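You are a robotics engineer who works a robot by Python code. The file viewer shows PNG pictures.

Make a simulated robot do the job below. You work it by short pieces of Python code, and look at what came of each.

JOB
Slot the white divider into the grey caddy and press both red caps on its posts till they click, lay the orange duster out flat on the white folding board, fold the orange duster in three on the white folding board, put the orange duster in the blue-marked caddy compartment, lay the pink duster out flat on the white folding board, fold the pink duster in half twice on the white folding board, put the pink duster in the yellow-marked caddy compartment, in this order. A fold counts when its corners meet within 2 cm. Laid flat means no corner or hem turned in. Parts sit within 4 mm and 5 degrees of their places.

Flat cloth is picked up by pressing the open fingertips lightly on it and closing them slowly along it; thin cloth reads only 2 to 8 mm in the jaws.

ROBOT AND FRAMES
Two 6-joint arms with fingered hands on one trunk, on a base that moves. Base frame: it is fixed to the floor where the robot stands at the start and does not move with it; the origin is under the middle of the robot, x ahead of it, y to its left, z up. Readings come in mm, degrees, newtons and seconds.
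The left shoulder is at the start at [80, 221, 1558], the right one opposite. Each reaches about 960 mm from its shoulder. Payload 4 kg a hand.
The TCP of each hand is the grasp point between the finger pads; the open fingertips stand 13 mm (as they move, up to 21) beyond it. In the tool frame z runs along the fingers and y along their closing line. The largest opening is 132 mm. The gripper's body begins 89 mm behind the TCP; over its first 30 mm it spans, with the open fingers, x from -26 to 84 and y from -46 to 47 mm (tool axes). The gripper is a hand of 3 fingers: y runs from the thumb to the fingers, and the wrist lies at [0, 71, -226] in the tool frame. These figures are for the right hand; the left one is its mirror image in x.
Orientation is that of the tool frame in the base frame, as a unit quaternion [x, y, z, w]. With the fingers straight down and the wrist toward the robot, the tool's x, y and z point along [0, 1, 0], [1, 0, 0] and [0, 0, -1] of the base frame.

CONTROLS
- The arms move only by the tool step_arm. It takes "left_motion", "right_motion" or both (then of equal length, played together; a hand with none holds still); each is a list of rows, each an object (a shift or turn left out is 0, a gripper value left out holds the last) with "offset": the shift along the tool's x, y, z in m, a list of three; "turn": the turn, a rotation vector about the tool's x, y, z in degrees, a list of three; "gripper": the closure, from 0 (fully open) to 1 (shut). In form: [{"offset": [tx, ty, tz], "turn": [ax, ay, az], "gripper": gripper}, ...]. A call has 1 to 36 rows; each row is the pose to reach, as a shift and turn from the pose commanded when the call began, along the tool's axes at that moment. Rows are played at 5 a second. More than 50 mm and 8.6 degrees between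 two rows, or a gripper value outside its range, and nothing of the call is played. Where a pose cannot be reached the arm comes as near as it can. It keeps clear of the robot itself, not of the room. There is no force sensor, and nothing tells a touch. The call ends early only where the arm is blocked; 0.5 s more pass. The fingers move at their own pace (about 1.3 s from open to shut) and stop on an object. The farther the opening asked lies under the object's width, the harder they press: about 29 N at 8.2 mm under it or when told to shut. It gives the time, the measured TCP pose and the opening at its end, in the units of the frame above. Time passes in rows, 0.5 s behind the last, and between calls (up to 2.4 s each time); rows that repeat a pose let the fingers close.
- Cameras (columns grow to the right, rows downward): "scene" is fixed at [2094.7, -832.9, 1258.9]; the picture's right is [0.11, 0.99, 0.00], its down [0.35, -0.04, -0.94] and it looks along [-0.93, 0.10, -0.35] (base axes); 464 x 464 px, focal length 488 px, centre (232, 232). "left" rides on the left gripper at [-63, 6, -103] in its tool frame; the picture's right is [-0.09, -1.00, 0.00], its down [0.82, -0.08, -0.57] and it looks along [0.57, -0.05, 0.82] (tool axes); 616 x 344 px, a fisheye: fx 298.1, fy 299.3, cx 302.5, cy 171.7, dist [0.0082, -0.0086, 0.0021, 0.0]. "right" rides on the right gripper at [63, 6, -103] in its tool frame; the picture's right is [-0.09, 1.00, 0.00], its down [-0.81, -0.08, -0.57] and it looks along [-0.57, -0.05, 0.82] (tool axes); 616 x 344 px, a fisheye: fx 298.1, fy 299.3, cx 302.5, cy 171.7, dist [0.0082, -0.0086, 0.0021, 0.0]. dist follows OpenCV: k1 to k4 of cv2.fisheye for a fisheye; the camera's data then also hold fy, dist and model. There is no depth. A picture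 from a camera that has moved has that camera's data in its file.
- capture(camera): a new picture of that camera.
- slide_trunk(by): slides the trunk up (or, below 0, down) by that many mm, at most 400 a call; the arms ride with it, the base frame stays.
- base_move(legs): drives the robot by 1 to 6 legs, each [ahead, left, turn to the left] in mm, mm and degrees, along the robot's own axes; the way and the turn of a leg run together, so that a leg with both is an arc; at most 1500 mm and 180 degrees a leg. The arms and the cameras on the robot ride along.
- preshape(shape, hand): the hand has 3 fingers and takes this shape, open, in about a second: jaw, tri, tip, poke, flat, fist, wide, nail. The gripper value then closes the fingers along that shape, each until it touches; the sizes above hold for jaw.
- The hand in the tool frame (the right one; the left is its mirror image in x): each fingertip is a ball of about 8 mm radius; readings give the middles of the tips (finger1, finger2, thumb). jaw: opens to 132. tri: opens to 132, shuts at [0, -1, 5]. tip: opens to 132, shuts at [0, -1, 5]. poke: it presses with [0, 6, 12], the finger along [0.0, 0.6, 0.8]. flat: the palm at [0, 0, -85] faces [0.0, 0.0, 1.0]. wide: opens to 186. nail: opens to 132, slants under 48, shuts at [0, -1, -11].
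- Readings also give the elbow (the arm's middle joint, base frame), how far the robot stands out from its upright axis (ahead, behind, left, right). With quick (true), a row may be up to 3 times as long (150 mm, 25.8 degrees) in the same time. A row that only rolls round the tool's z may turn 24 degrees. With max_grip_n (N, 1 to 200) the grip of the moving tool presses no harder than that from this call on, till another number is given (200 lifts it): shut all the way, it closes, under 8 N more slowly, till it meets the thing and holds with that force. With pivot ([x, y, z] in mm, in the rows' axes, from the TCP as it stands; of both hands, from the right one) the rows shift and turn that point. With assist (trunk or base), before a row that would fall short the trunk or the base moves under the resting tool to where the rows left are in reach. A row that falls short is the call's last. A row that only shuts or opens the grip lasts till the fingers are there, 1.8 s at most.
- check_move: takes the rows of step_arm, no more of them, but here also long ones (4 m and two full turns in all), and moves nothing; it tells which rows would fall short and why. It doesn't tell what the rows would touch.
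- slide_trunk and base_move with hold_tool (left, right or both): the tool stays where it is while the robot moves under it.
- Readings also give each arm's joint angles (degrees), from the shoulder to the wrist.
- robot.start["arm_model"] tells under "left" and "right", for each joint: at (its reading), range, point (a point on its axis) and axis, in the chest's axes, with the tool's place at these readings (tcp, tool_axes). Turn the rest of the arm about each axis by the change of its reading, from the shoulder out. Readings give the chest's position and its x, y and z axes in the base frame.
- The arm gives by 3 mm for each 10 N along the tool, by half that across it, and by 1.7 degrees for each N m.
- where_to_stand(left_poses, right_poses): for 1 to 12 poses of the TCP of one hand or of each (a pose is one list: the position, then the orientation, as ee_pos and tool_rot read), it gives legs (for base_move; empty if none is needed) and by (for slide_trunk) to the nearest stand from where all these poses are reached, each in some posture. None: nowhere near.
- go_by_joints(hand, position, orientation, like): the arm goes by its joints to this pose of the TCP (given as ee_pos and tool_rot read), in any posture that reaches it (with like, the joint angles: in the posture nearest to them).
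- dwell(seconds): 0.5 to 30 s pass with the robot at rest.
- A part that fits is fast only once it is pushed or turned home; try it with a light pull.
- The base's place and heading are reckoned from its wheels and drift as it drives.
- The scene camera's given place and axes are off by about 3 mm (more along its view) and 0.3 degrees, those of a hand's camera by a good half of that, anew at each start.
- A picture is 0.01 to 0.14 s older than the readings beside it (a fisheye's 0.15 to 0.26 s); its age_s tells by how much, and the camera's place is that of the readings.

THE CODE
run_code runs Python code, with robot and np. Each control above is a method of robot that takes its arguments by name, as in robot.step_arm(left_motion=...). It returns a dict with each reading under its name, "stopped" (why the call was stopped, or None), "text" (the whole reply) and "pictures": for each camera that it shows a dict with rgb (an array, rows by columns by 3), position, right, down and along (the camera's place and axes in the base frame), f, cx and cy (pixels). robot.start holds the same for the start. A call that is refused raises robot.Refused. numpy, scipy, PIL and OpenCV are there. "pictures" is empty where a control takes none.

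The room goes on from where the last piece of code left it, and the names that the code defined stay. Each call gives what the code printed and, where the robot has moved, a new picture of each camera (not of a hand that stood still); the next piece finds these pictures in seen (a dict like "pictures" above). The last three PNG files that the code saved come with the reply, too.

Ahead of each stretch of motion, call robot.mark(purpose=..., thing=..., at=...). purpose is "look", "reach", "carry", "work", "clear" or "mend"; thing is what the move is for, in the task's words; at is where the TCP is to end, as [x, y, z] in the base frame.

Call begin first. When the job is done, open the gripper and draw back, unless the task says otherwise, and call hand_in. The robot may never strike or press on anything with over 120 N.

Request:
begin()

```text
The code runs in /workdir/runs/start0.
clock: 0.0
left_ee_pos: [563.9, -60.1, 985.0]
left_tool_rot: [0.707, 0.707, 0.001, -0.001]
left_width: 131.8
left_shape: jaw
left_fingertips: [[-11.9, 73.4, 4.8], [12.6, 73.8, 5.4], [-0.2, -75.3, 3.7]]
left_joint angles: [-27.1, 44.8, 0.0, 33.8, 18.6, -114.1, 29.2]
left_elbow: [339.8, 85.6, 1318.4]
right_ee_pos: [600.2, -222.6, 942.4]
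right_tool_rot: [0.707, 0.707, -0.001, -0.001]
right_width: 131.9
right_shape: jaw
right_fingertips: [[11.4, 73.6, 5.7], [-12.2, 73.5, 5.1], [0.2, -75.7, 4.1]]
right_joint angles: [0.0, 38.8, 0.0, 37.3, 0.0, -115.9, 0.0]
right_elbow: [342.2, -220.0, 1289.5]
trunk travel left (down, up): [-811.0, 29.0]
robot x, y, heading: [-1.7, -1.4, -0.2]
stands out: [726.0, 290.0, 316.0, 294.0]
chest position: [5.1, -1.0, 1558.0]
chest axes: [[1.0, 0.0, -0.0035], [0.0, 1.0, 0.0008], [0.0035, -0.0008, 1.0]]
at 0 s; pictures: scene, right, left
```

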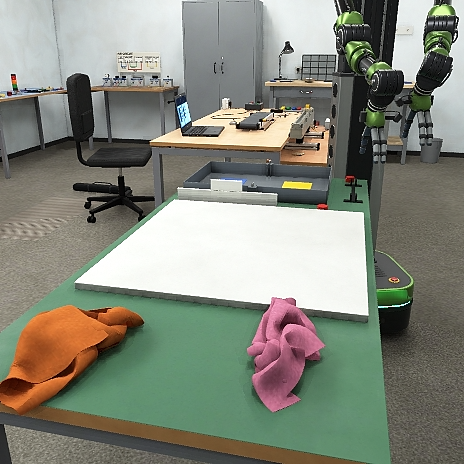

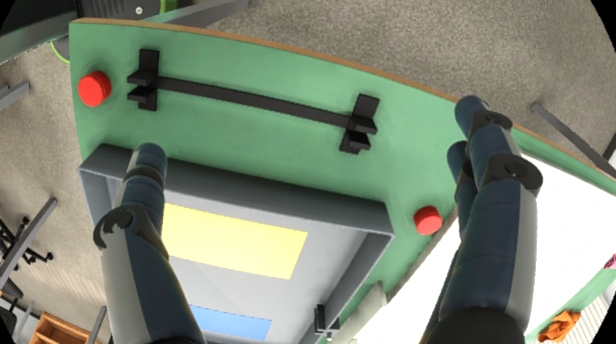

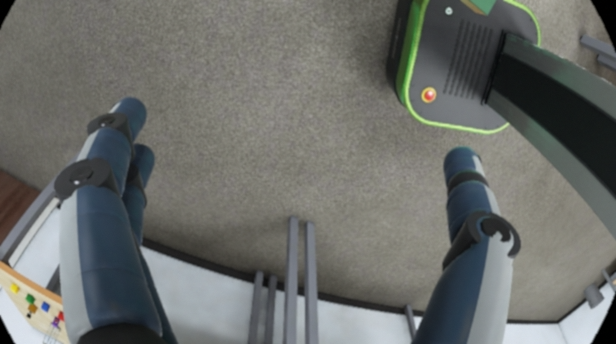

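```python
import numpy as np, cv2, os, json
from PIL import Image
s=robot.start
print(s.keys())
for k,v in s.items():
    if k not in('pictures','text'): print(k,v)
for c,p in s['pictures'].items():
    print(c,{k:(v if k!='rgb' else v.shape) for k,v in p.items()})
print(os.getcwd(), os.listdir('.'))
def save(im,name,scale=2,crop=None):
    if crop is not None:
        x0,y0,x1,y1=crop; im=im[y0:y1,x0:x1]
    im=cv2.resize(im,None,fx=scale,fy=scale,interpolation=cv2.INTER_CUBIC)
    Image.fromarray(im).save(name)
save(s['pictures']['scene']['rgb'],'a.png',3)
save(s['pictures']['scene']['rgb'],'b.png',6,(160,140,400,240))
save(s['pictures']['right']['rgb'],'c.png',2.5)
```

```text
dict_keys(['stopped', 'text', 'clock', 'left_ee_pos', 'left_tool_rot', 'left_width', 'left_shape', 'left_fingertips', 'left_joint angles', 'left_elbow', 'right_ee_pos', 'right_tool_rot', 'right_width', 'right_shape', 'right_fingertips', 'right_joint angles', 'right_elbow', 'trunk travel left (down, up)', 'robot x, y, heading', 'stands out', 'chest position', 'chest axes', 'pictures', 'arm_model'])
stopped None
clock 0.0
left_ee_pos [563.9, -60.1, 985.0]
left_tool_rot [0.707, 0.707, 0.001, -0.001]
left_width 131.8
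left_shape jaw
left_fingertips [[-11.9, 73.4, 4.8], [12.6, 73.8, 5.4], [-0.2, -75.3, 3.7]]
left_joint angles [-27.1, 44.8, 0.0, 33.8, 18.6, -114.1, 29.2]
left_elbow [339.8, 85.6, 1318.4]
right_ee_pos [600.2, -222.6, 942.4]
right_tool_rot [0.707, 0.707, -0.001, -0.001]
right_width 131.9
right_shape jaw
right_fingertips [[11.4, 73.6, 5.7], [-12.2, 73.5, 5.1], [0.2, -75.7, 4.1]]
right_joint angles [0.0, 38.8, 0.0, 37.3, 0.0, -115.9, 0.0]
right_elbow [342.2, -220.0, 1289.5]
trunk travel left (down, up) [-811.0, 29.0]
robot x, y, heading [-1.7, -1.4, -0.2]
stands out [726.0, 290.0, 316.0, 294.0]
chest position [5.1, -1.0, 1558.0]
chest axes [[1.0, 0.0, -0.0035], [0.0, 1.0, 0.0008], [0.0035, -0.0008, 1.0]]
arm_model {'left': {'at': [-27.08, 44.78, 0.0, 33.8, 18.6, -114.05, 29.22], 'range': [[-107.0, 107.0], [-66.0, 124.0], [0.0, 0.0], [2.0, 147.0], [-164.0, 164.0], [-115.0, 115.0], [-172.0, 172.0]], 'point': [[74.2, 222.2, 103.8], [74.5, 222.1, 0.2], [145.4, 186.0, -79.4], [334.5, 89.4, -238.2], [423.6, 44.0, -296.7], [626.7, -59.8, -342.0], [582.0, -59.8, -395.9]], 'axis': [[-0.0035, 0.0008, 1.0], [-0.4552, -0.8904, -0.0009], [0.0, 0.0, 0.0], [-0.4552, -0.8904, -0.0009], [-0.8735, 0.4463, 0.1946], [-0.3763, -0.8724, 0.3121], [0.6382, 0.0001, 0.7699]], 'slides': [False, False, False, False, False, False, False], 'tcp': [557.3, -59.9, -568.0], 'tool_axes': [[0.0005, 1.0, -0.0006], [1.0, -0.0005, 0.006], [0.006, -0.0006, -1.0]]}, 'right': {'at': [0.0, 38.78, 0.0, 37.27, 0.0, -115.92, 0.0], 'range': [[-107.0, 107.0], [-66.0, 124.0], [0.0, 0.0], [2.0, 147.0], [-164.0, 164.0], [-115.0, 115.0], [-172.0, 172.0]], 'point': [[74.2, -219.5, 104.2], [74.5, -219.5, 0.6], [145.3, -219.6, -86.9], [339.9, -219.8, -267.1], [437.2, -219.8, -329.9], [663.1, -219.9, -385.2], [618.4, -219.9, -439.1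]], 'axis': [[0.0035, -0.0008, -1.0], [0.0, -1.0, 0.0008], [0.0, 0.0, 0.0], [0.0, -1.0, 0.0008], [0.9713, -0.0002, -0.2377], [0.0, -1.0, 0.0009], [-0.6383, -0.0007, -0.7698]], 'slides': [False, False, False, False, False, False, False], 'tcp': [593.7, -220.1, -611.2], 'tool_axes': [[0.0001, 1.0, -0.0009], [1.0, -0.0001, 0.0058], [0.0058, -0.0009, -1.0]]}}
scene {'position': array([2094.7, -832.9, 1258.9]), 'right': array([0.1052, 0.9944, 0.    ]), 'down': array([ 0.3482, -0.0368, -0.9367]), 'along': array([-0.9315,  0.0986, -0.3501]), 'f': 487.8, 'cx': 232.0, 'cy': 232.0, 'age_s': 0.109, 'rgb': (464, 464, 3)}
right {'position': array([ 606.9, -158.3, 1044.5]), 'right': array([ 0.9958, -0.0921, -0.0011]), 'down': array([-0.0748, -0.815 ,  0.5747]), 'along': array([-0.0538, -0.5721, -0.8183]), 'f': 298.1, 'cx': 302.5, 'cy': 171.7, 'fy': 299.3, 'dist': array([ 0.0082, -0.0086,  0.0021,  0.    ]), 'model': 'fisheye', 'age_s': 0.174, 'rgb': (344, 616, 3)}
left {'position': array([ 570.3, -124.2, 1086.5]), 'right': array([-0.9957, -0.0919, -0.0012]), 'down': array([-0.0758,  0.8144,  0.5755]), 'along': array([-0.052 ,  0.573 , -0.8178]), 'f': 298.1, 'cx': 302.5, 'cy': 171.7, 'fy': 299.3, 'dist': array([ 0.0082, -0.0086,  0.0021,  0.    ]), 'model': 'fisheye', 'age_s': 0.232, 'rgb': (344, 616, 3)}
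/workdir/runs/start0 ['now.json', '.link', '.new', '.mark', '.shown', 'printed.txt', 'pics']
at 0 s; pictures: a.png, b.png, c.png
```

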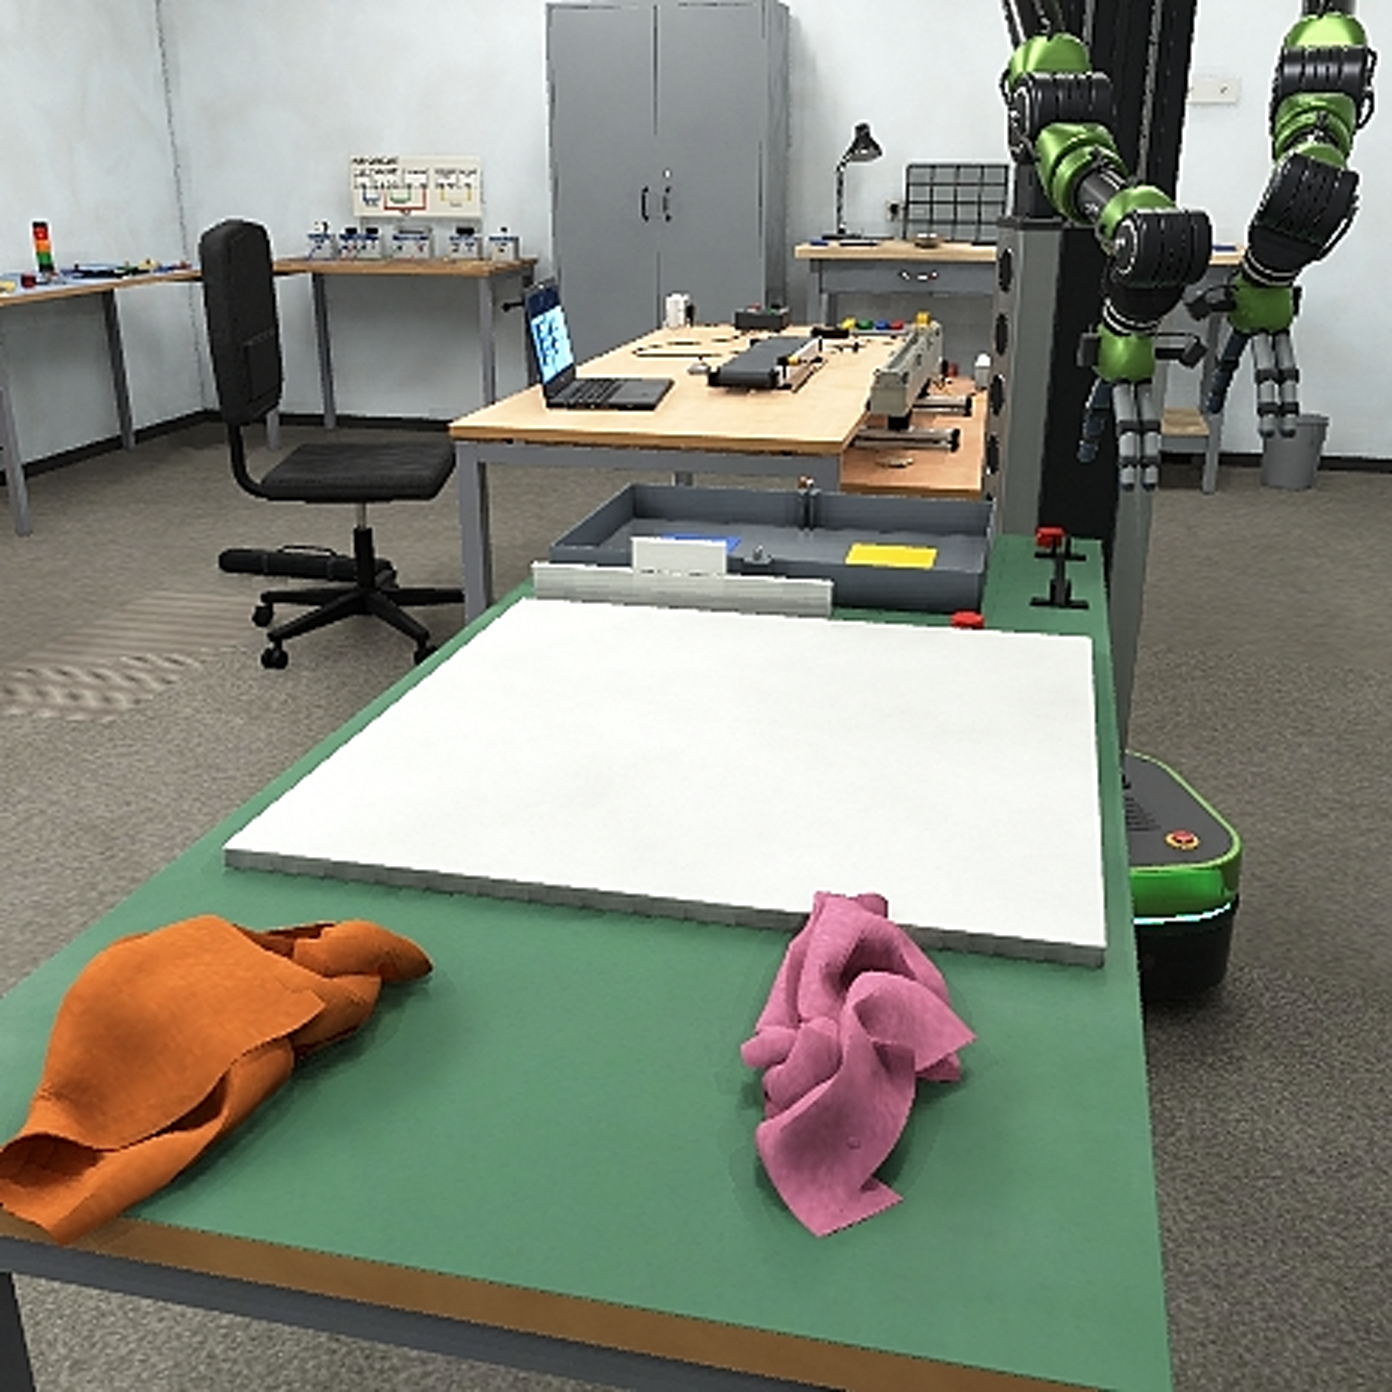

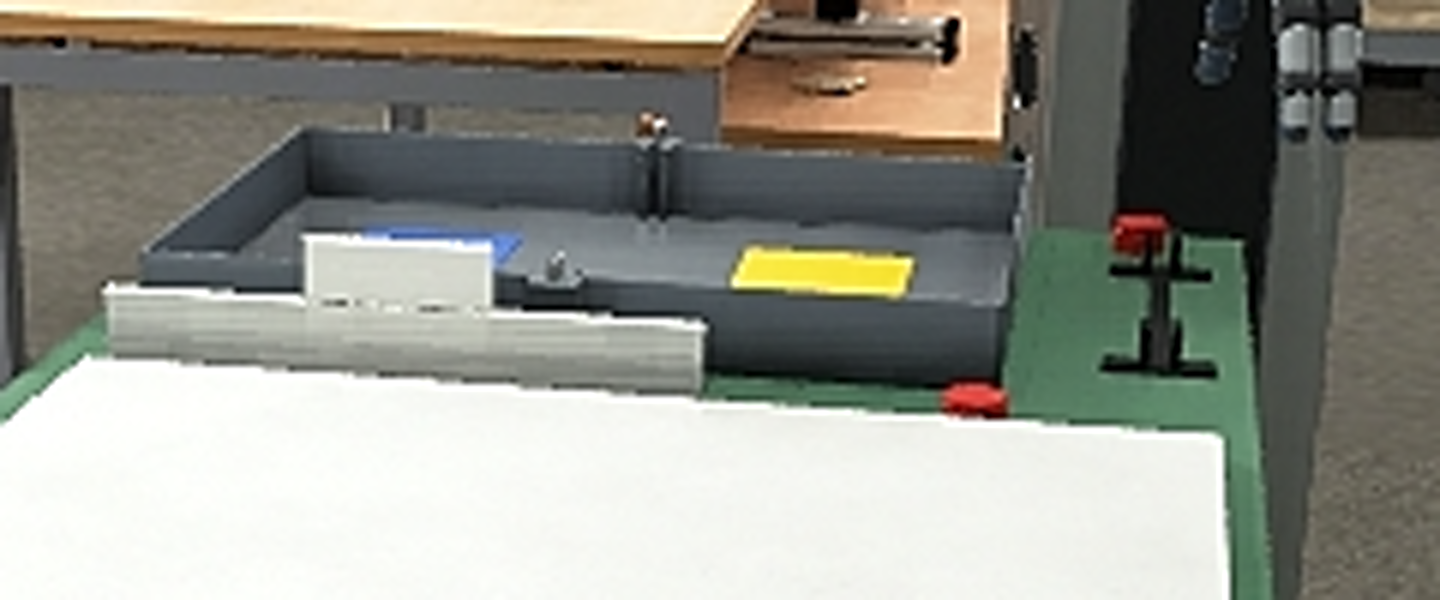

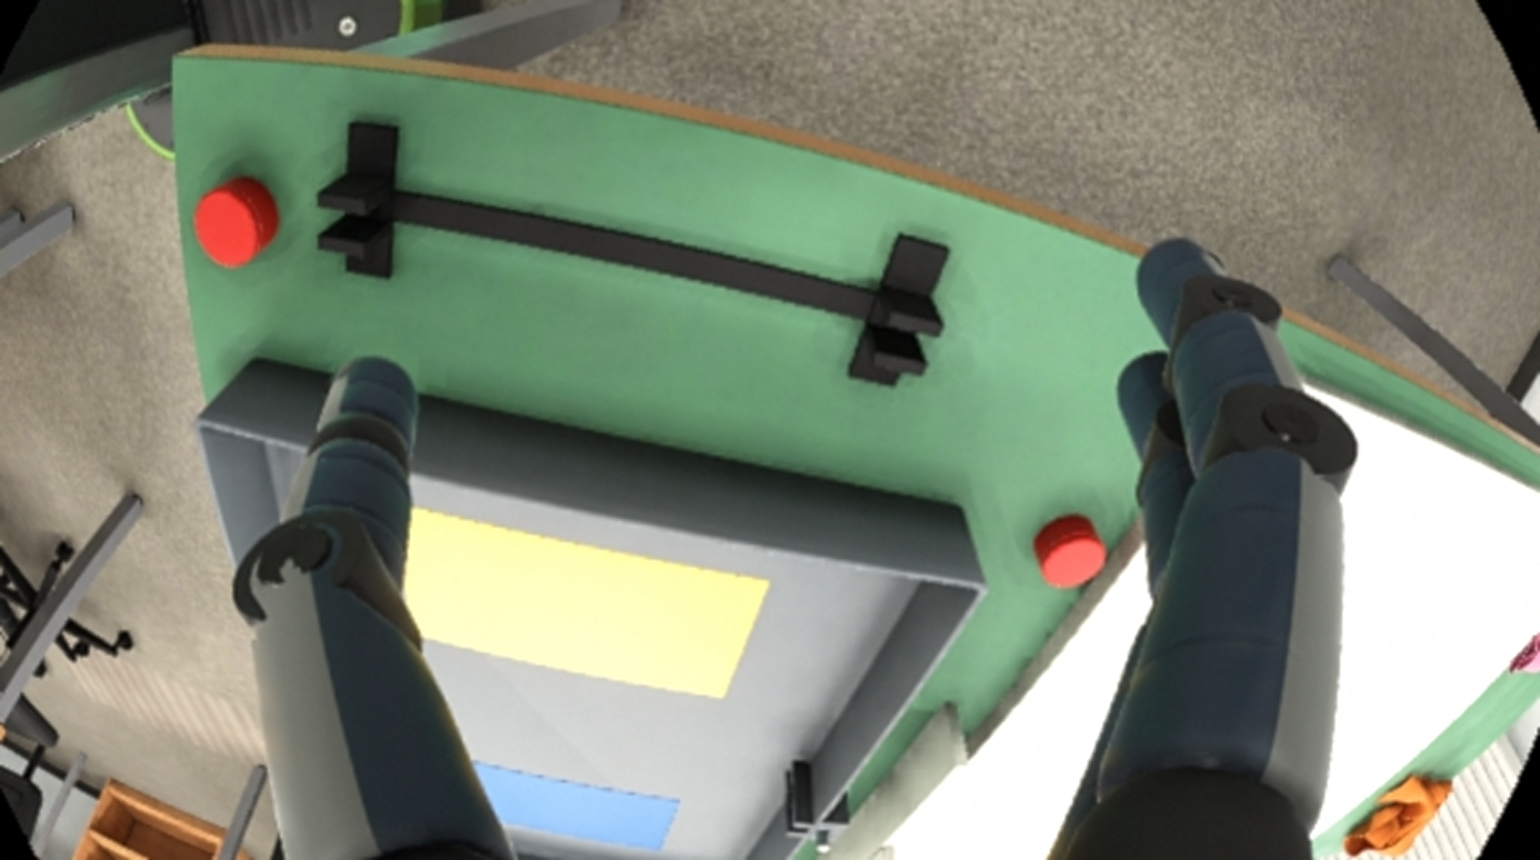

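```python
from scipy.spatial.transform import Rotation as Rot
def ray(p,u,v):
    if p.get('model')=='fisheye':
        x=(u-p['cx'])/p['f']; y=(v-p['cy'])/p['fy']
        td=np.hypot(x,y); k=p['dist']; t=td
        for _ in range(20):
            f=t*(1+k[0]*t**2+k[1]*t**4+k[2]*t**6+k[3]*t**8)-td
            df=1+3*k[0]*t**2+5*k[1]*t**4+7*k[2]*t**6+9*k[3]*t**8
            t-=f/df
        s=np.sin(t)/td if td>1e-9 else 1
        d=np.array([x*s,y*s,np.cos(t)])
    else:
        d=np.array([(u-p['cx'])/p['f'],(v-p['cy'])/p['f'],1.0])
    w=d[0]*np.array(p['right'])+d[1]*np.array(p['down'])+d[2]*np.array(p['along'])
    return np.array(p['position'],float), w/np.linalg.norm(w)
def proj(p,P):
    P=np.asarray(P,float); d=P-np.array(p['position'])
    x=d@np.array(p['right']); y=d@np.array(p['down']); z=d@np.array(p['along'])
    if p.get('model')=='fisheye':
        r=np.hypot(x,y); t=np.arctan2(r,z); k=p['dist']
        td=t*(1+k[0]*t**2+k[1]*t**4+k[2]*t**6+k[3]*t**8)
        s=td/np.maximum(r,1e-9)
        return np.stack([p['cx']+p['f']*x*s,p['cy']+p['fy']*y*s],-1)
    return np.stack([p['cx']+p['f']*x/z,p['cy']+p['f']*y/z],-1)
def onz(p,u,v,z):
    o,d=ray(p,u,v); return o+d*(z-o[2])/d[2]
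def tri(*obs):
    A=np.zeros((3,3));b=np.zeros(3);rs=[]
    for p,u,v in obs:
        o,d=ray(p,u,v); M=np.eye(3)-np.outer(d,d); A+=M;b+=M@o;rs.append((o,M))
    X=np.linalg.solve(A,b)
    return X.round(1),[round(float(np.linalg.norm(M@(X-o))),1) for o,M in rs]
np.set_printoptions(suppress=True,precision=1,linewidth=150)
S0=s['pictures']['scene'];R0=s['pictures']['right'];L0=s['pictures']['left']
def sb(x,y): return (160+(x+.5)/6-.5,140+(y+.5)/6-.5)
def rc(x,y): return ((x+.5)/2.5-.5,(y+.5)/2.5-.5)
def sa(x,y): return ((x+.5)/3-.5,(y+.5)/3-.5)
print('cap1 top',tri((S0,*sb(1140,221)),(R0,*rc(227,227))))
print('cap2 top',tri((S0,*sb(975,391)),(R0,*rc(1070,556))))
print('caddy near-right top',tri((S0,*sb(1005,302)),(R0,*rc(985,590))))
print('caddy near-left top',tri((S0,*sb(1027,165)),(R0,*rc(200,422))))
print('caddy near-right bot',tri((S0,*sb(1000,385)),(R0,*rc(962,507))))
print('table corner',tri((S0,*sb(1243,241)),(R0,*rc(174,57))))
print('yellow',tri((S0,*sb(905,297)),(R0,*rc(770,580))))
print('yellow',tri((S0,*sb(730,290)),(R0,*rc(724,697))))
print('post top',tri((S0,*sb(558,255)),(R0,*rc(824,850))))
print('div end top',tri((S0,*sb(705,323)),(R0,*rc(968,762))))
print('div end bot',tri((S0,*sb(703,393)),(R0,*rc(950,703))))
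```

```text
cap1 top (array([ 396.8, -212.1,  817.8]), [6.7, 6.7])
cap2 top (array([ 727.5, -409.7,  817. ]), [7.0, 7.0])
caddy near-right top (array([ 676.3, -384.4,  850.2]), [3.8, 3.8])
caddy near-left top (array([ 366.6, -278.3,  846.8]), [5.8, 5.8])
caddy near-right bot (array([ 675.3, -381.9,  804.4]), [5.4, 5.4])
table corner (array([ 382.3, -140.2,  801.6]), [5.2, 5.2])
yellow (array([ 586. , -407.1,  822.8]), [11.2, 11.2])
yellow (array([ 554.2, -499.5,  820.1]), [10.6, 10.6])
post top (array([ 605.4, -607.8,  861.4]), [4.4, 4.4])
div end top (array([ 688.8, -542.8,  844.4]), [6.4, 6.4])
div end bot (array([ 683.9, -540.5,  805. ]), [7.5, 7.5])
at 0 s; pictures: none, as the robot has not moved
```

```python
for n,(x,y),z in [('tab far R',(1101,538),800),('tab nearR',(1170,1392),800),('tab near edge1',(90,1215),800),('tab near edge2',(1100,1385),800),('tab left1',(0,995),800),('tab left2',(528,578),800),
   ('board',(523,599),815),('board',(1092,637),815),('board',(1105,946),815),('board',(223,848),815),('board b',(1103,966),800),('board b',(224,866),800),
   ('pink',(850,1060),820),('orange',(200,1050),820),('caddy',(632,484),850),('caddy',(552,546),850),('caddy',(982,571),850),('caddy',(993,502),850),
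   ('div',(533,564),845),('div',(832,581),845)]:
    print(n,onz(S0,*sa(x,y),z))
def topview(p,z,xr,yr,res=1.0,Rm=np.eye(2),o=np.zeros(2)):
    xs=np.arange(xr[0],xr[1],res); ys=np.arange(yr[1],yr[0],-res)
    X,Y=np.meshgrid(xs,ys)
    XY=np.stack([X,Y],-1)@Rm.T+o
    P=np.concatenate([XY,np.full(X.shape+(1,),z)],-1)
    uv=proj(p,P).astype(np.float32)
    return cv2.remap(p['rgb'],uv[...,0],uv[...,1],cv2.INTER_CUBIC)
Image.fromarray(topview(S0,800,(200,1800),(-1200,0),1.2)).save('a.png')
Image.fromarray(topview(R0,800,(200,1800),(-1200,0),1.2)).save('b.png')
```

```text
tab far R [ 357.1 -136.   800. ]
tab nearR [1672.1 -600.5  800. ]
tab near edge1 [ 1521.2 -1053.    800. ]
tab near edge2 [1665.8 -626.7  800. ]
tab left1 [ 1322.  -1157.5   800. ]
tab left2 [ 466.4 -855.1  800. ]
board [ 600.5 -859.4  815. ]
board [ 788.2 -308.1  815. ]
board [1360.3 -510.9  815. ]
board [ 1171.  -1058.7   815. ]
board b [1358.1 -509.8  800. ]
board b [ 1168.1 -1060.3   800. ]
pink [1466.2 -687.1  820. ]
orange [ 1421.8 -1021.9   820. ]
caddy [ 207.  -718.5  850. ]
caddy [ 517.1 -826.7  850. ]
caddy [ 666.7 -384.6  850. ]
caddy [ 358.4 -280.   850. ]
div [ 571.8 -847.7  845. ]
div [ 670.2 -542.9  845. ]
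at 0 s; pictures: a.png, b.png
```

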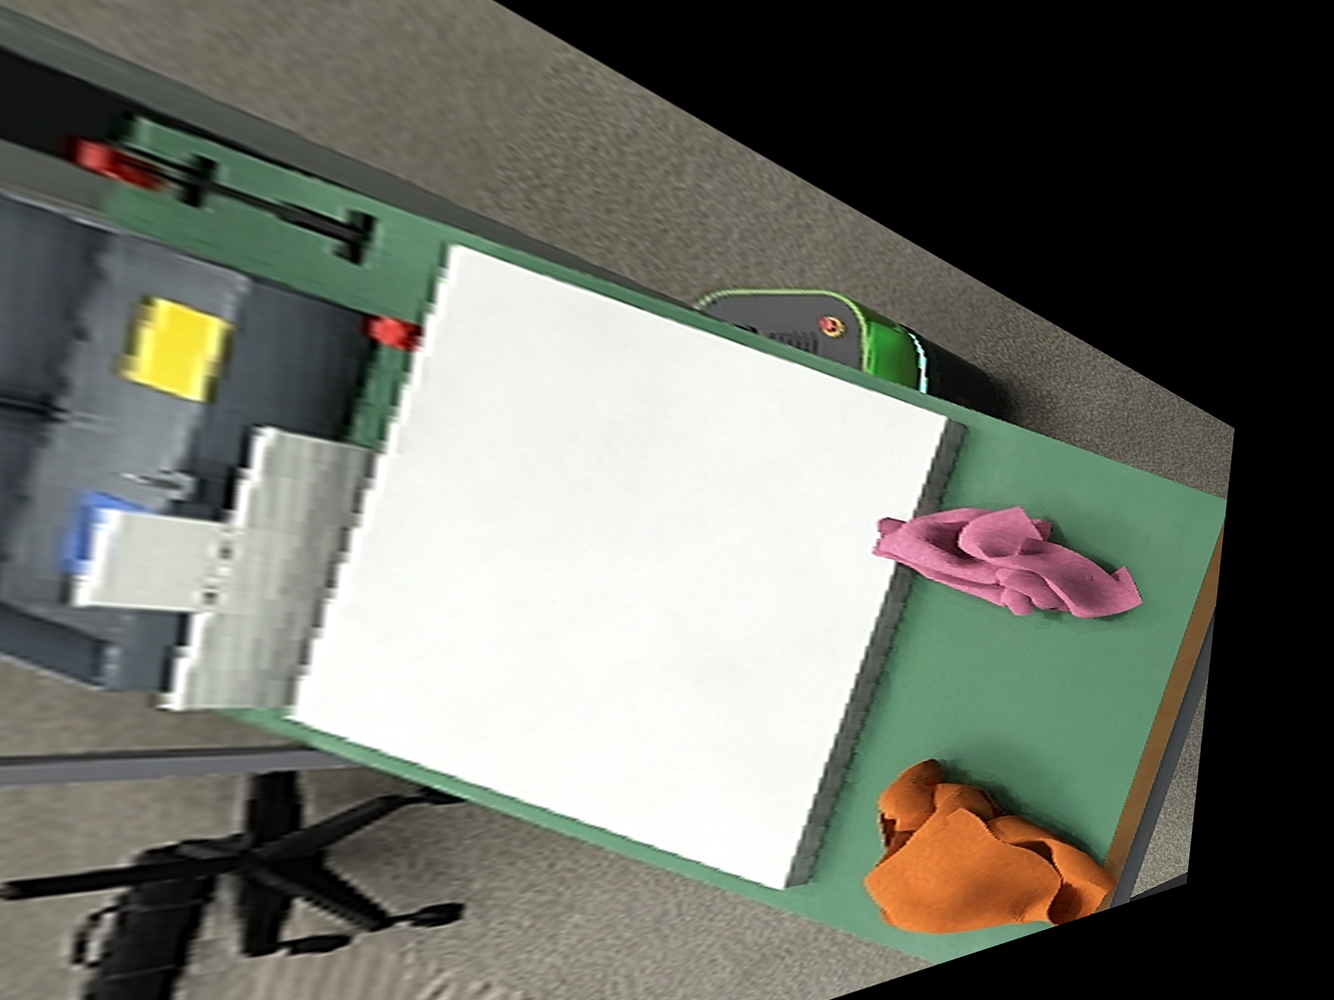

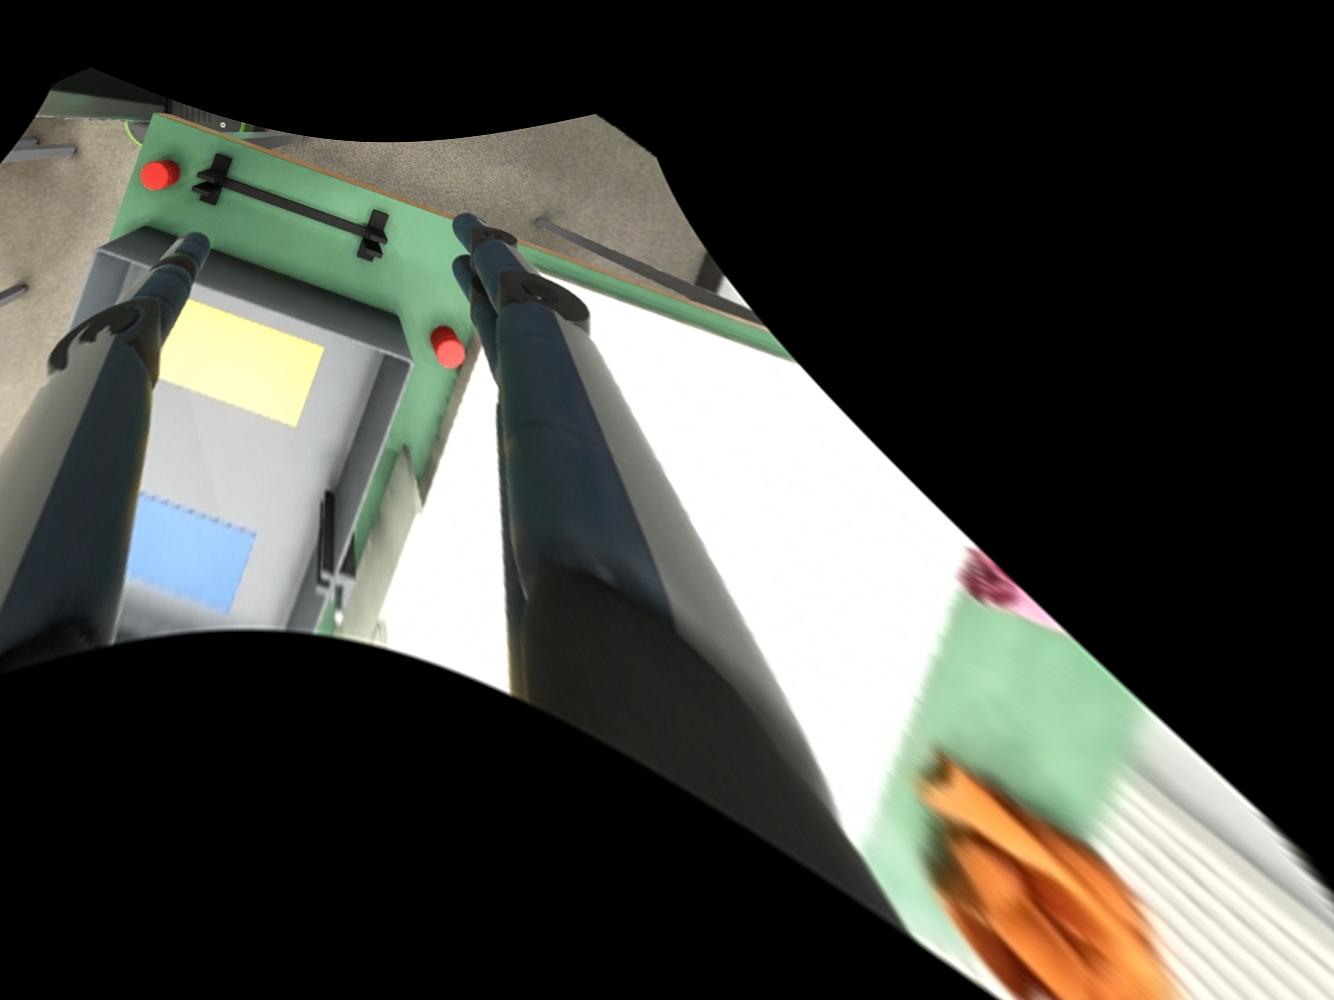

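```python
print('estop',tri((S0,*sa(1183,838)),(L0,429,95)))
for n,(u,v),z in [('col',(506,31),280),('col',(486,104),280),('col2',(540,47),280),('basefront',(400,60),280),('baseleft',(460,130),280),('far leg',(293,217),0),('far leg',(310,222),0),('leg',(258,272),0),('wall',(150,240),0),('wall',(400,312),0),('leg r',(583,40),0)]:
    print(n,onz(L0,u,v,z))
for n,(x,y),z in [('leg near foot?',(1335,262),0),('leg',(620,5),0),('other leg',(135,497),0),('o',(70,215),0)]:
    print(n,onz(R0,*rc(x,y),z))
save(L0['rgb'],'a.png',2.5)
save(S0['rgb'],'b.png',4,(300,0,464,350))
```

```text
estop (array([160. , 124.8, 271.2]), [3.8, 3.8])
col [ -45.8 -131.9  280. ]
col [-51.8 117.8 280. ]
col2 [-208.4 -125.5  280. ]
basefront [282.2  36.2 280. ]
baseleft [ 15.3 225.1 280. ]
far leg [523.3 918.    0. ]
far leg [434.3 945.2   0. ]
leg [ 706.1 1415.9    0. ]
wall [1376.9 1226.     0. ]
wall [-394.3 1916.3    0. ]
leg r [-773.8 -258.1    0. ]
leg near foot? [1628.1 -612.     0. ]
leg [ 419.4 -182.1    0. ]
other leg [-1013.2  -948.9     0. ]
o [-759.5 -252.9    0. ]
at 0 s; pictures: a.png, b.png
```

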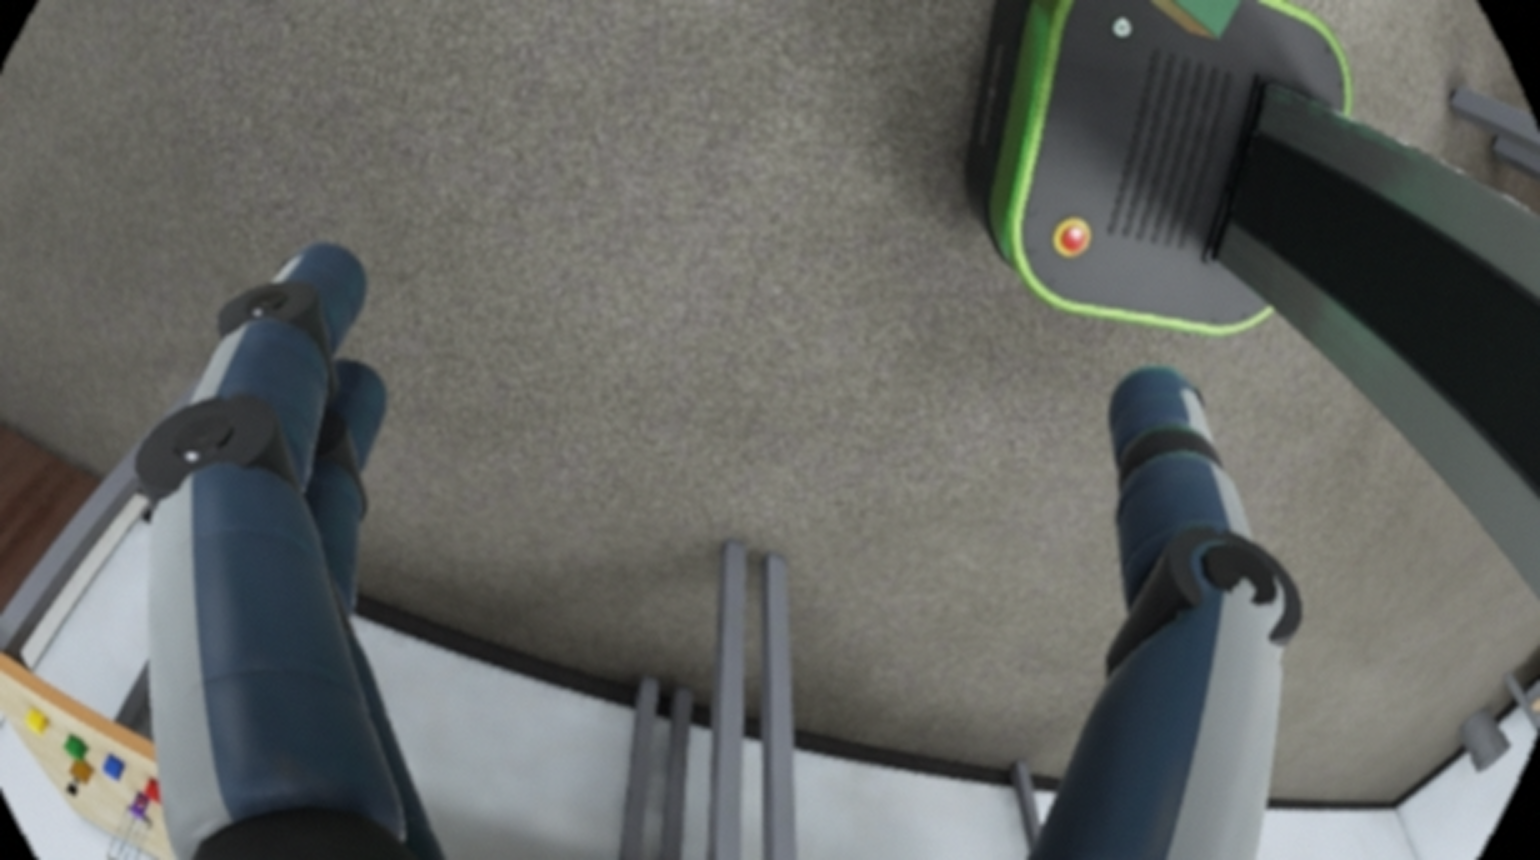

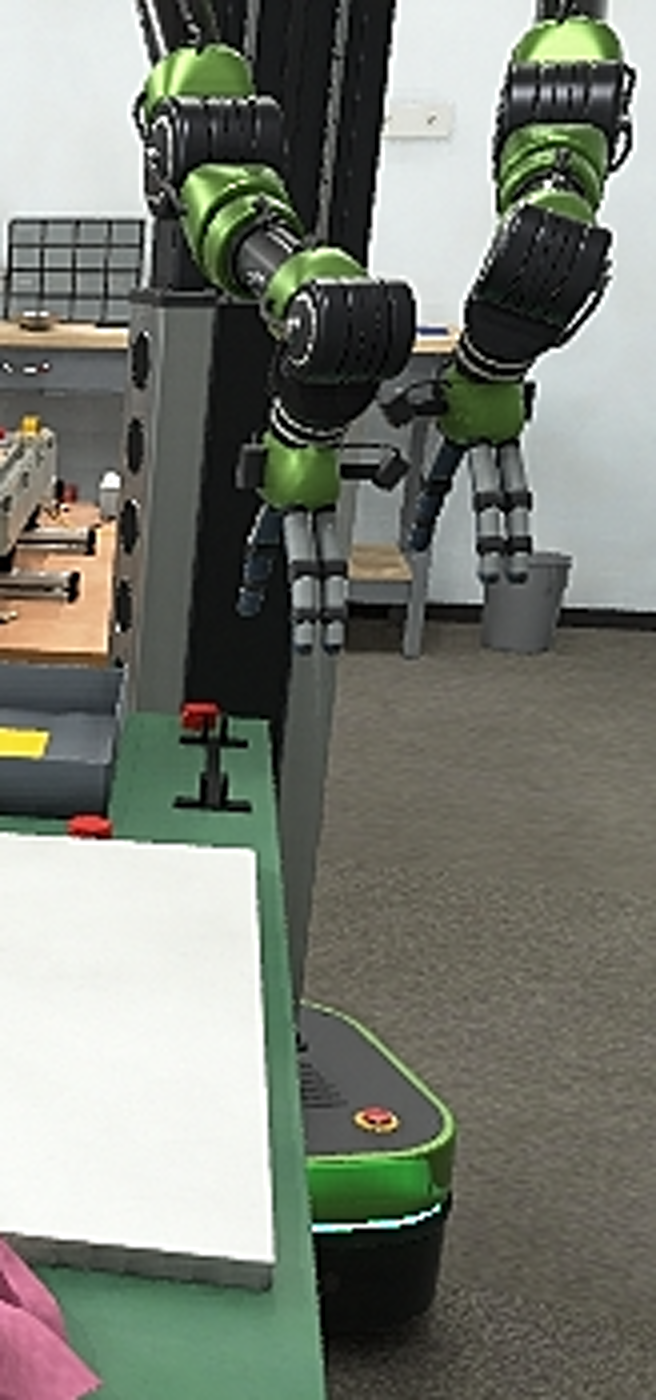

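```python
from scipy.optimize import least_squares
AM=s['arm_model']
def fk(hand,q,full=False):
    m=AM[hand]; R=np.eye(3); t=np.zeros(3); pts=[]
    for i in range(7):
        a=np.array(m['axis'][i]); p=np.array(m['point'][i])
        pts.append(R@p+t)
        if np.linalg.norm(a)<.5: continue
        Ri=Rot.from_rotvec(a/np.linalg.norm(a)*np.radians(q[i]-m['at'][i])).as_matrix()
        t=R@(p-Ri@p)+t; R=R@Ri
    P=R@np.array(m['tcp'])+t; A=R@np.array(m['tool_axes']).T
    return (P,A,pts) if full else (P,A)
IDX=[0,1,3,4,5,6]
def ik(hand,P,A,q0):
    rg=np.array(AM[hand]['range'])[IDX]
    def f(x):
        q=np.zeros(7);q[IDX]=x
        p,a=fk(hand,q)
        return np.r_[p-P,200*Rot.from_matrix(a@A.T).as_rotvec()]
    x0=np.clip(np.array(q0)[IDX],rg[:,0]+.01,rg[:,1]-.01)
    r=least_squares(f,x0,bounds=(rg[:,0],rg[:,1]),xtol=1e-6,ftol=1e-6,max_nfev=60)
    q=np.zeros(7);q[IDX]=r.x
    return q,np.linalg.norm(r.fun)
def Rz(d): return Rot.from_euler('z',d,degrees=True).as_matrix()
def Ry(d): return Rot.from_euler('y',d,degrees=True).as_matrix()
def Rx(d): return Rot.from_euler('x',d,degrees=True).as_matrix()
D0=np.array([[0,1,0],[1,0,0],[0,0,-1.]]).T
def ori(psi,tilt=0,side=0):
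    # psi: yaw of tool y. tilt>0: fingers point toward tool +y side ; side>0: fingers point toward tool +x side
    return Rz(psi)@D0@Rx(-tilt)@Ry(side)
print(ori(0,20)[:,2],ori(0,0,20)[:,2])
import time
t0=time.time()
for H in (1558,1450,1350):
  for psi in (0,45,90,135,-45,-90,-135):
    line=''
    for x in (250,350,450,550,650,750):
        q,e=ik('right',np.array([x,-150,820-H]),ori(psi),[0,40,0,40,-psi*.3,-90,psi])
        line+=' | '+(' '.join('%4d'%v for v in q[[3,4,5,6]]) if e<1 else '   e=%6.1f         '%e)
    print(H,'%4d'%psi,line)
print(time.time()-t0)
```

```text
[ 0.3  0.  -0.9] [ 0.   0.3 -0.9]
1558    0  |   86   10 -110   16 |   72    8 -111   11 |   49    6 -106    8 |    e=  21.8          |    e=  74.7          |    e= 132.4         
1558   45  |   86  -11 -110  -17 |   73  -16 -109  -25 |   52  -18 -103  -27 |    e=  16.1          |    e=  68.3          |    e= 125.8         
1558   90  |   90  -30  -97  -47 |   79  -34  -93  -58 |   63  -36  -88  -62 |   28  -39  -76  -57 |    e=  46.4          |    e= 104.7         
1558  135  |    e= 105.0          |    e= 123.9          |    e= 133.6          |   52  136   54   82 |    e=  18.7          |    e=  79.6         
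1558  -45  |   90   29  -98   47 |   77   29 -100   46 |   56   28  -97   44 |    e=   9.6          |    e=  62.9          |    e= 121.4         
1558  -90  |   94   41  -74   75 |   84   41  -76   78 |   68   41  -76   78 |   40   43  -70   72 |    e=  37.9          |    e=  98.0         
1558 -135  |    e=  41.6          |    e=  70.7          |    e=  90.4          |    e=  99.7          |    e=  11.4          |    e=  74.4         
1450    0  |    e=  37.7          |    e=  50.9          |    e=  50.3          |    e=  13.5          |    e=  29.8          |    e=  88.1         
1450   45  |    e=  37.0          |    e=  39.7          |    e=  31.9          |   53  -22 -114  -35 |    e=  22.5          |    e=  80.4         
1450   90  |  112  -32 -112  -57 |  102  -36 -108  -69 |   87  -38 -103  -74 |   66  -38  -97  -74 |   23  -39  -81  -65 |    e=  55.8         
1450  135  |    e= 109.4          |    e= 137.0          |    e= 154.0          |    e= 161.9          |    e= 140.1          |    e=  25.5         
1450  -45  |  112   32 -113   56 |    e=   4.9          |    e=   2.6          |   58   30 -109   50 |    e=  16.5          |    e=  75.3         
1450  -90  |  116   40  -86   86 |  106   40  -90   90 |   92   40  -91   90 |   72   40  -88   88 |   37   41  -78   79 |    e=  47.8         
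1450 -135  |    e=  45.8          |    e=  80.0          |    e= 104.6          |    e= 119.6          |    e= 124.4          |    e=  97.7         
1350    0  |    e= 222.6          |    e= 174.8          |    e= 117.8          |    e=  57.6          |    e=   1.1          |    e=  57.6         
1350   45  |    e= 222.7          |    e= 174.8          |    e= 119.5          |    e=  64.3          |    e=   1.7          |    e=  49.3         
1350   90  |    e=  28.6          |    e=  18.9          |    e=   5.2          |   84  -40 -110  -85 |   57  -39 -100  -81 |    e=  22.4         
1350  135  |    e= 111.8          |    e= 147.0          |    e= 169.6          |    e= 180.7          |    e= 182.3          |    e= 148.0         
1350  -45  |    e=  30.4          |    e=  46.2          |    e=  50.2          |    e=  38.7          |   42   30 -112   52 |    e=  43.7         
1350  -90  |  133   40  -99   97 |  122   41 -103  101 |  107   41 -103  101 |   89   40 -100   99 |   62   40  -93   93 |    e=  13.7         
1350 -135  |    e=  49.6          |    e=  88.4          |    e= 116.5          |    e= 133.3          |    e= 141.0          |    e= 120.0         
7.916991710662842
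at 0 s; pictures: none, as the robot has not moved
```

```python
TH=-109.3; OT=np.array([385.,-137.,0]); RT=Rz(TH)
def toT(P): return (np.asarray(P,float)-OT)@RT
def toB(P): return np.asarray(P,float)@RT.T+OT
def camT(p):
    q=dict(p); q['position']=toT(p['position'])
    for k in('right','down','along'): q[k]=np.array(p[k])@RT
    return q
S0T=camT(S0);R0T=camT(R0)
for n,(x,y),z in [('cap1',(227,227),818),('cap2',(1070,556),818),('cad',(985,590),850),('cad',(200,422),850),('cadb',(962,507),800),('cadb',(256,358),800),('post',(824,850),865),('div',(950,703),800),('edge',(174,57),800),('edge',(600,100),800),('edge',(1130,255),800),('leg',(620,5),0),('leg',(1335,262),0)]:
    print(n,onz(R0T,*rc(x,y),z))
for n,(x,y),z in [('board',(523,599),815),('board',(1092,637),815),('board',(1105,946),815),('board',(223,848),815),('pink',(850,1060),820),('orange',(200,1050),820),('div',(533,564),842),('div',(832,581),842),('tab',(633,538),875),('tab',(726,541),875)]:
    print(n,onz(S0T,*sa(x,y),z))
print('robot',toT([0,0,0]))
for base in ([-110,400],[-150,400]):
  print(base)
  for n,h,P,psis in [('div','right',[440,415,860],(-90,90)),('div','left',[440,415,860],(-90,90)),('slot','right',[372,197,860],(0,)),('slothi','right',[372,197,920],(0,)),('cap1','right',[68,35,812],(-90,-45,0,45)),('post1','right',[372,25,870],(-90,-45,0,45)),('cap2','right',[145,413,812],(-90,-45,0,45,90)),('cap2','left',[145,413,812],(-90,-45,0,45,90)),('post2','left',[372,370,870],(-90,-45,0,45,90))]:
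    for psi in psis:
        q,e=ik(h,np.array(P)-np.array([base[0]+5,base[1],1558]),ori(psi),[0,40,0,40,-psi*.3,-90,-psi*(1 if h=='right' else -1)*.7])
        print(n,h,psi,q.round(),round(e,1))
```

```text
cap1 [ 59.6  39.7 818. ]
cap2 [134.3 410.1 818. ]
cad [132.3 355.7 850. ]
cad [128.5  37.1 850. ]
cadb [131.7 356.5 800. ]
cadb [129.6  34.4 800. ]
post [352.7 358.4 865. ]
div [276.3 416.1 800. ]
edge [ -1.   -0.9 800. ]
edge [ -1.2 176.5 800. ]
edge [  1.3 374.8 800. ]
leg [31.2 47.3  0. ]
leg [  37.5 1330.3    0. ]
board [610.6 442.1 815. ]
board [ 28.2 437.1 815. ]
board [  30.5 1044.   815. ]
board [ 610.2 1046.5  815. ]
pink [ 161.9 1202.2  820. ]
orange [ 492.5 1270.9  820. ]
div [612.8 400.8 842. ]
div [290.3 392.9 842. ]
tab [503.1 392.4 875. ]
tab [404.8 382.2 875. ]
robot [  -2.1 -408.6    0. ]
[-110, 400]
div right -90 [-19.  24.   0.  47.  43. -64.  92.] 0.0
div right 90 [-33.  44.   0.  12. -33. -80. -44.] 8.8
div left -90 [-31.  43.   0.  12. -34. -80. -46.] 1.0
div left 90 [-16.  22.   0.  51.  42. -66.  91.] 0.0
slot right 0 [  -2.   18.    0.   56.    1. -114.    2.] 0.0
slothi right 0 [  -2.   11.    0.   72.    2. -115.    3.] 43.7
cap1 right -90 [  66.  -17.    0.   87.   16. -107.   24.] 0.0
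cap1 right -45 [  53.  -16.    0.   86.   -6. -110.   -8.] 0.0
cap1 right 0 [  41.  -19.    0.   89.  -25. -101.  -39.] 0.0
cap1 right 45 [ 33. -25.   0.  93. -40. -80. -66.] 0.0
post1 right -90 [ 29.  15.   0.  62.  34. -98.  59.] 0.0
post1 right -45 [  24.   22.    0.   51.   14. -111.   21.] 0.0
post1 right 0 [  18.   23.    0.   51.  -13. -112.  -19.] 0.0
post1 right 45 [ 13.  16.   0.  61. -34. -99. -57.] 0.0
cap2 right -90 [-43. -17.   0.  87.  40. -48. 112.] 0.0
cap2 right -45 [-39.  -9.   0.  81.  41. -80.  74.] 0.0
cap2 right 0 [ -44.   -2.    0.   73.   27. -101.   42.] 0.0
cap2 right 45 [ -52.    2.    0.   69.    5. -111.    7.] 0.0
cap2 right 90 [ -60.    0.    0.   71.  -19. -106.  -29.] 0.0
cap2 left -90 [ -58.   -3.    0.   75.  -21. -106.  -31.] 0.0
cap2 left -45 [ -49.   -1.    0.   72.    3. -111.    4.] 0.0
cap2 left 0 [ -41.   -4.    0.   76.   25. -103.   39.] 0.0
cap2 left 45 [-35. -11.   0.  83.  40. -82.  71.] 0.0
cap2 left 90 [-38. -19.   0.  89.  41. -50. 107.] 0.0
post2 left -90 [-39.  27.   0.  44. -30. -98. -48.] 0.0
post2 left -45 [ -34.   36.    0.   28.   -7. -104.  -10.] 0.0
post2 left 0 [ -28.   33.    0.   34.   18. -103.   26.] 0.0
post2 left 45 [-24.  22.   0.  52.  37. -91.  64.] 0.0
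post2 left 90 [-24.  11.   0.  67.  40. -66. 102.] 0.0
[-150, 400]
div right -90 [-18.  36.   0.  27.  46. -58.  84.] 0.0
div right 90 [-31.  45.   0.  12. -34. -77. -45.] 27.4
div left -90 [-28.  44.   0.  12. -35. -77. -47.] 19.8
div left 90 [-15.  32.   0.  33.  45. -62.  84.] 0.0
slot right 0 [  -2.   28.    0.   41.    1. -109.    2.] 0.0
slothi right 0 [  -2.   26.    0.   51.    1. -115.    2.] 30.1
cap1 right -90 [  58.  -14.    0.   85.   21. -105.   32.] 0.0
cap1 right -45 [  46.  -12.    0.   83.   -1. -111.   -1.] 0.0
cap1 right 0 [  35.  -14.    0.   85.  -22. -104.  -34.] 0.0
cap1 right 45 [ 27. -21.   0.  90. -38. -85. -63.] 0.0
post1 right -90 [ 27.  22.   0.  51.  35. -94.  59.] 0.0
post1 right -45 [  23.   32.    0.   35.   15. -105.   21.] 0.0
post1 right 0 [  17.   33.    0.   34.  -11. -105.  -16.] 0.0
post1 right 45 [ 12.  24.   0.  49. -33. -96. -54.] 0.0
cap2 right -90 [-37. -12.   0.  83.  41. -52. 107.] 0.0
cap2 right -45 [-35.  -4.   0.  76.  40. -82.  70.] 0.0
cap2 right 0 [ -39.    3.    0.   68.   25. -103.   38.] 0.0
cap2 right 45 [ -47.    6.    0.   64.    2. -110.    2.] 0.0
cap2 right 90 [ -55.    4.    0.   67.  -22. -104.  -34.] 0.0
cap2 left -90 [ -53.    0.    0.   71.  -24. -104.  -36.] 0.0
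cap2 left -45 [ -44.    3.    0.   67.   -0. -111.   -1.] 0.0
cap2 left 0 [ -36.    1.    0.   70.   23. -104.   35.] 0.0
cap2 left 45 [-31.  -6.   0.  78.  39. -85.  68.] 0.0
cap2 left 90 [-33. -14.   0.  85.  42. -55. 103.] 0.0
post2 left -90 [-36.  38.   0.  24. -31. -89. -46.] 0.0
post2 left -45 [-32.  45.   0.  12.  -9. -94. -11.] 13.0
post2 left 0 [-26.  45.   0.  12.  17. -92.  22.] 9.9
post2 left 45 [-22.  32.   0.  36.  36. -87.  59.] 0.0
post2 left 90 [-22.  18.   0.  57.  41. -65.  98.] 0.0
at 0 s; pictures: none, as the robot has not moved
```

```python
def chain(h,poses,q0,base,H,head=0,verbose=True):
    q=np.array(q0,float); out=[]
    for P,A in poses:
        Pc=(np.array(P,float)-np.array([base[0],base[1],H]))@Rz(head)-np.array([5,0,0])
        q,e=ik(h,Pc,Rz(head).T@A,q); out.append((q,e))
    return out
for base,H in (([-110,400],1587),([-130,420],1587),([-110,500],1587),([-110,550],1558),([-110,400],1500)):
    print(base,H)
    for end in (0,-180):
        poses=[([450,412,900],ori(-45)),([450,412,900],ori(-90)),([450,412,858],ori(-90)),([450,412,930],ori(-90))]
        for f in (.25,.5,.75,1): poses.append(([450-85*f,412-215*f,930],ori(-90+(end+90)*f)))
        poses.append(([365,197,862],ori(end)))
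        o=chain('right',poses,[0,40,0,40,0,-110,0],base,H)
        for i in (2,5,7,8): print('  ',end,i,o[i][0].round(),round(o[i][1],1))
```

```text
[-110, 400] 1587
   0 2 [-19.  44.   0.   2.  56. -48.  69.] 2.8
   0 5 [ -8.  49.   0.   2.  31. -88.  42.] 42.4
   0 7 [  -2.   47.    0.    2.    1. -102.    2.] 55.0
   0 8 [ -2.  43.   0.   2.   1. -90.   1.] 23.7
   -180 2 [-19.  44.   0.   2.  56. -48.  69.] 2.8
   -180 5 [ -8.  47.   0.   2.  43. -45. 114.] 104.3
   -180 7 [  0.  45.   0.   2.   8. -37. 172.] 145.4
   -180 8 [ -1.  38.   0.   2.   9. -19. 172.] 108.1
[-130, 420] 1587
   0 2 [-16.  40.   0.  12.  51. -52.  73.] 2.4
   0 5 [  -6.   23.    0.   56.   31. -105.   52.] 0.0
   0 7 [   0.   18.    0.   61.   -0. -115.   -0.] 26.2
   0 8 [   0.   24.    0.   42.   -0. -106.   -0.] 0.0
   -180 2 [-16.  40.   0.  12.  51. -52.  73.] 2.4
   -180 5 [ -8.   5.   0.  80.  28. -56. 133.] 0.0
   -180 7 [  3.  -5.   0.  92.   7. -47. 172.] 12.3
   -180 8 [  2.  -2.   0.  77.   7. -35. 172.] 9.1
[-110, 500] 1587
   0 2 [ -7.  24.   0.  41.  44. -67.  78.] 0.0
   0 5 [   3.   19.    0.   63.   27. -111.   45.] 0.0
   0 7 [  10.   14.    0.   66.   -8. -115.  -12.] 27.5
   0 8 [  10.   21.    0.   47.   -7. -107.  -10.] 0.0
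   -180 2 [ -7.  24.   0.  41.  44. -67.  78.] 0.0
   -180 5 [  4.   2.   0.  85.  33. -62. 122.] 0.0
   -180 7 [ 14.  -7.   0.  94.  12. -49. 161.] 0.0
   -180 8 [ 14.  -4.   0.  79.  15. -37. 157.] 0.0
[-110, 550] 1558
   0 2 [ -1.  20.   0.  53.  41. -76.  80.] 0.0
   0 5 [   8.   18.    0.   68.   25. -115.   42.] 12.1
   0 7 [  17.   13.    0.   71.  -12. -115.  -21.] 41.1
   0 8 [  16.   20.    0.   53.  -11. -112.  -17.] 0.0
   -180 2 [ -1.  20.   0.  53.  41. -76.  80.] 0.0
   -180 5 [ 11.   2.   0.  89.  35. -70. 118.] 0.0
   -180 7 [ 22.  -5.   0.  97.  17. -55. 152.] 0.0
   -180 8 [ 22.  -3.   0.  83.  20. -44. 148.] 0.0
[-110, 400] 1500
   0 2 [-19.  21.   0.  61.  40. -72. 100.] 0.0
   0 5 [  -9.   16.    0.   80.   36. -115.   65.] 10.6
   0 7 [  -2.    1.    0.   95.    2. -115.    3.] 84.5
   0 8 [  -2.    9.    0.   75.    2. -115.    3.] 45.1
   -180 2 [-19.  21.   0.  61.  40. -72. 100.] 0.0
   -180 5 [-11.   2.   0.  99.  23. -68. 144.] 0.0
   -180 7 [  2.  -9.   0. 110.   8. -61. 172.] 24.3
   -180 8 [  1.  -9.   0.  99.   8. -50. 172.] 20.7
at 0 s; pictures: none, as the robot has not moved
```

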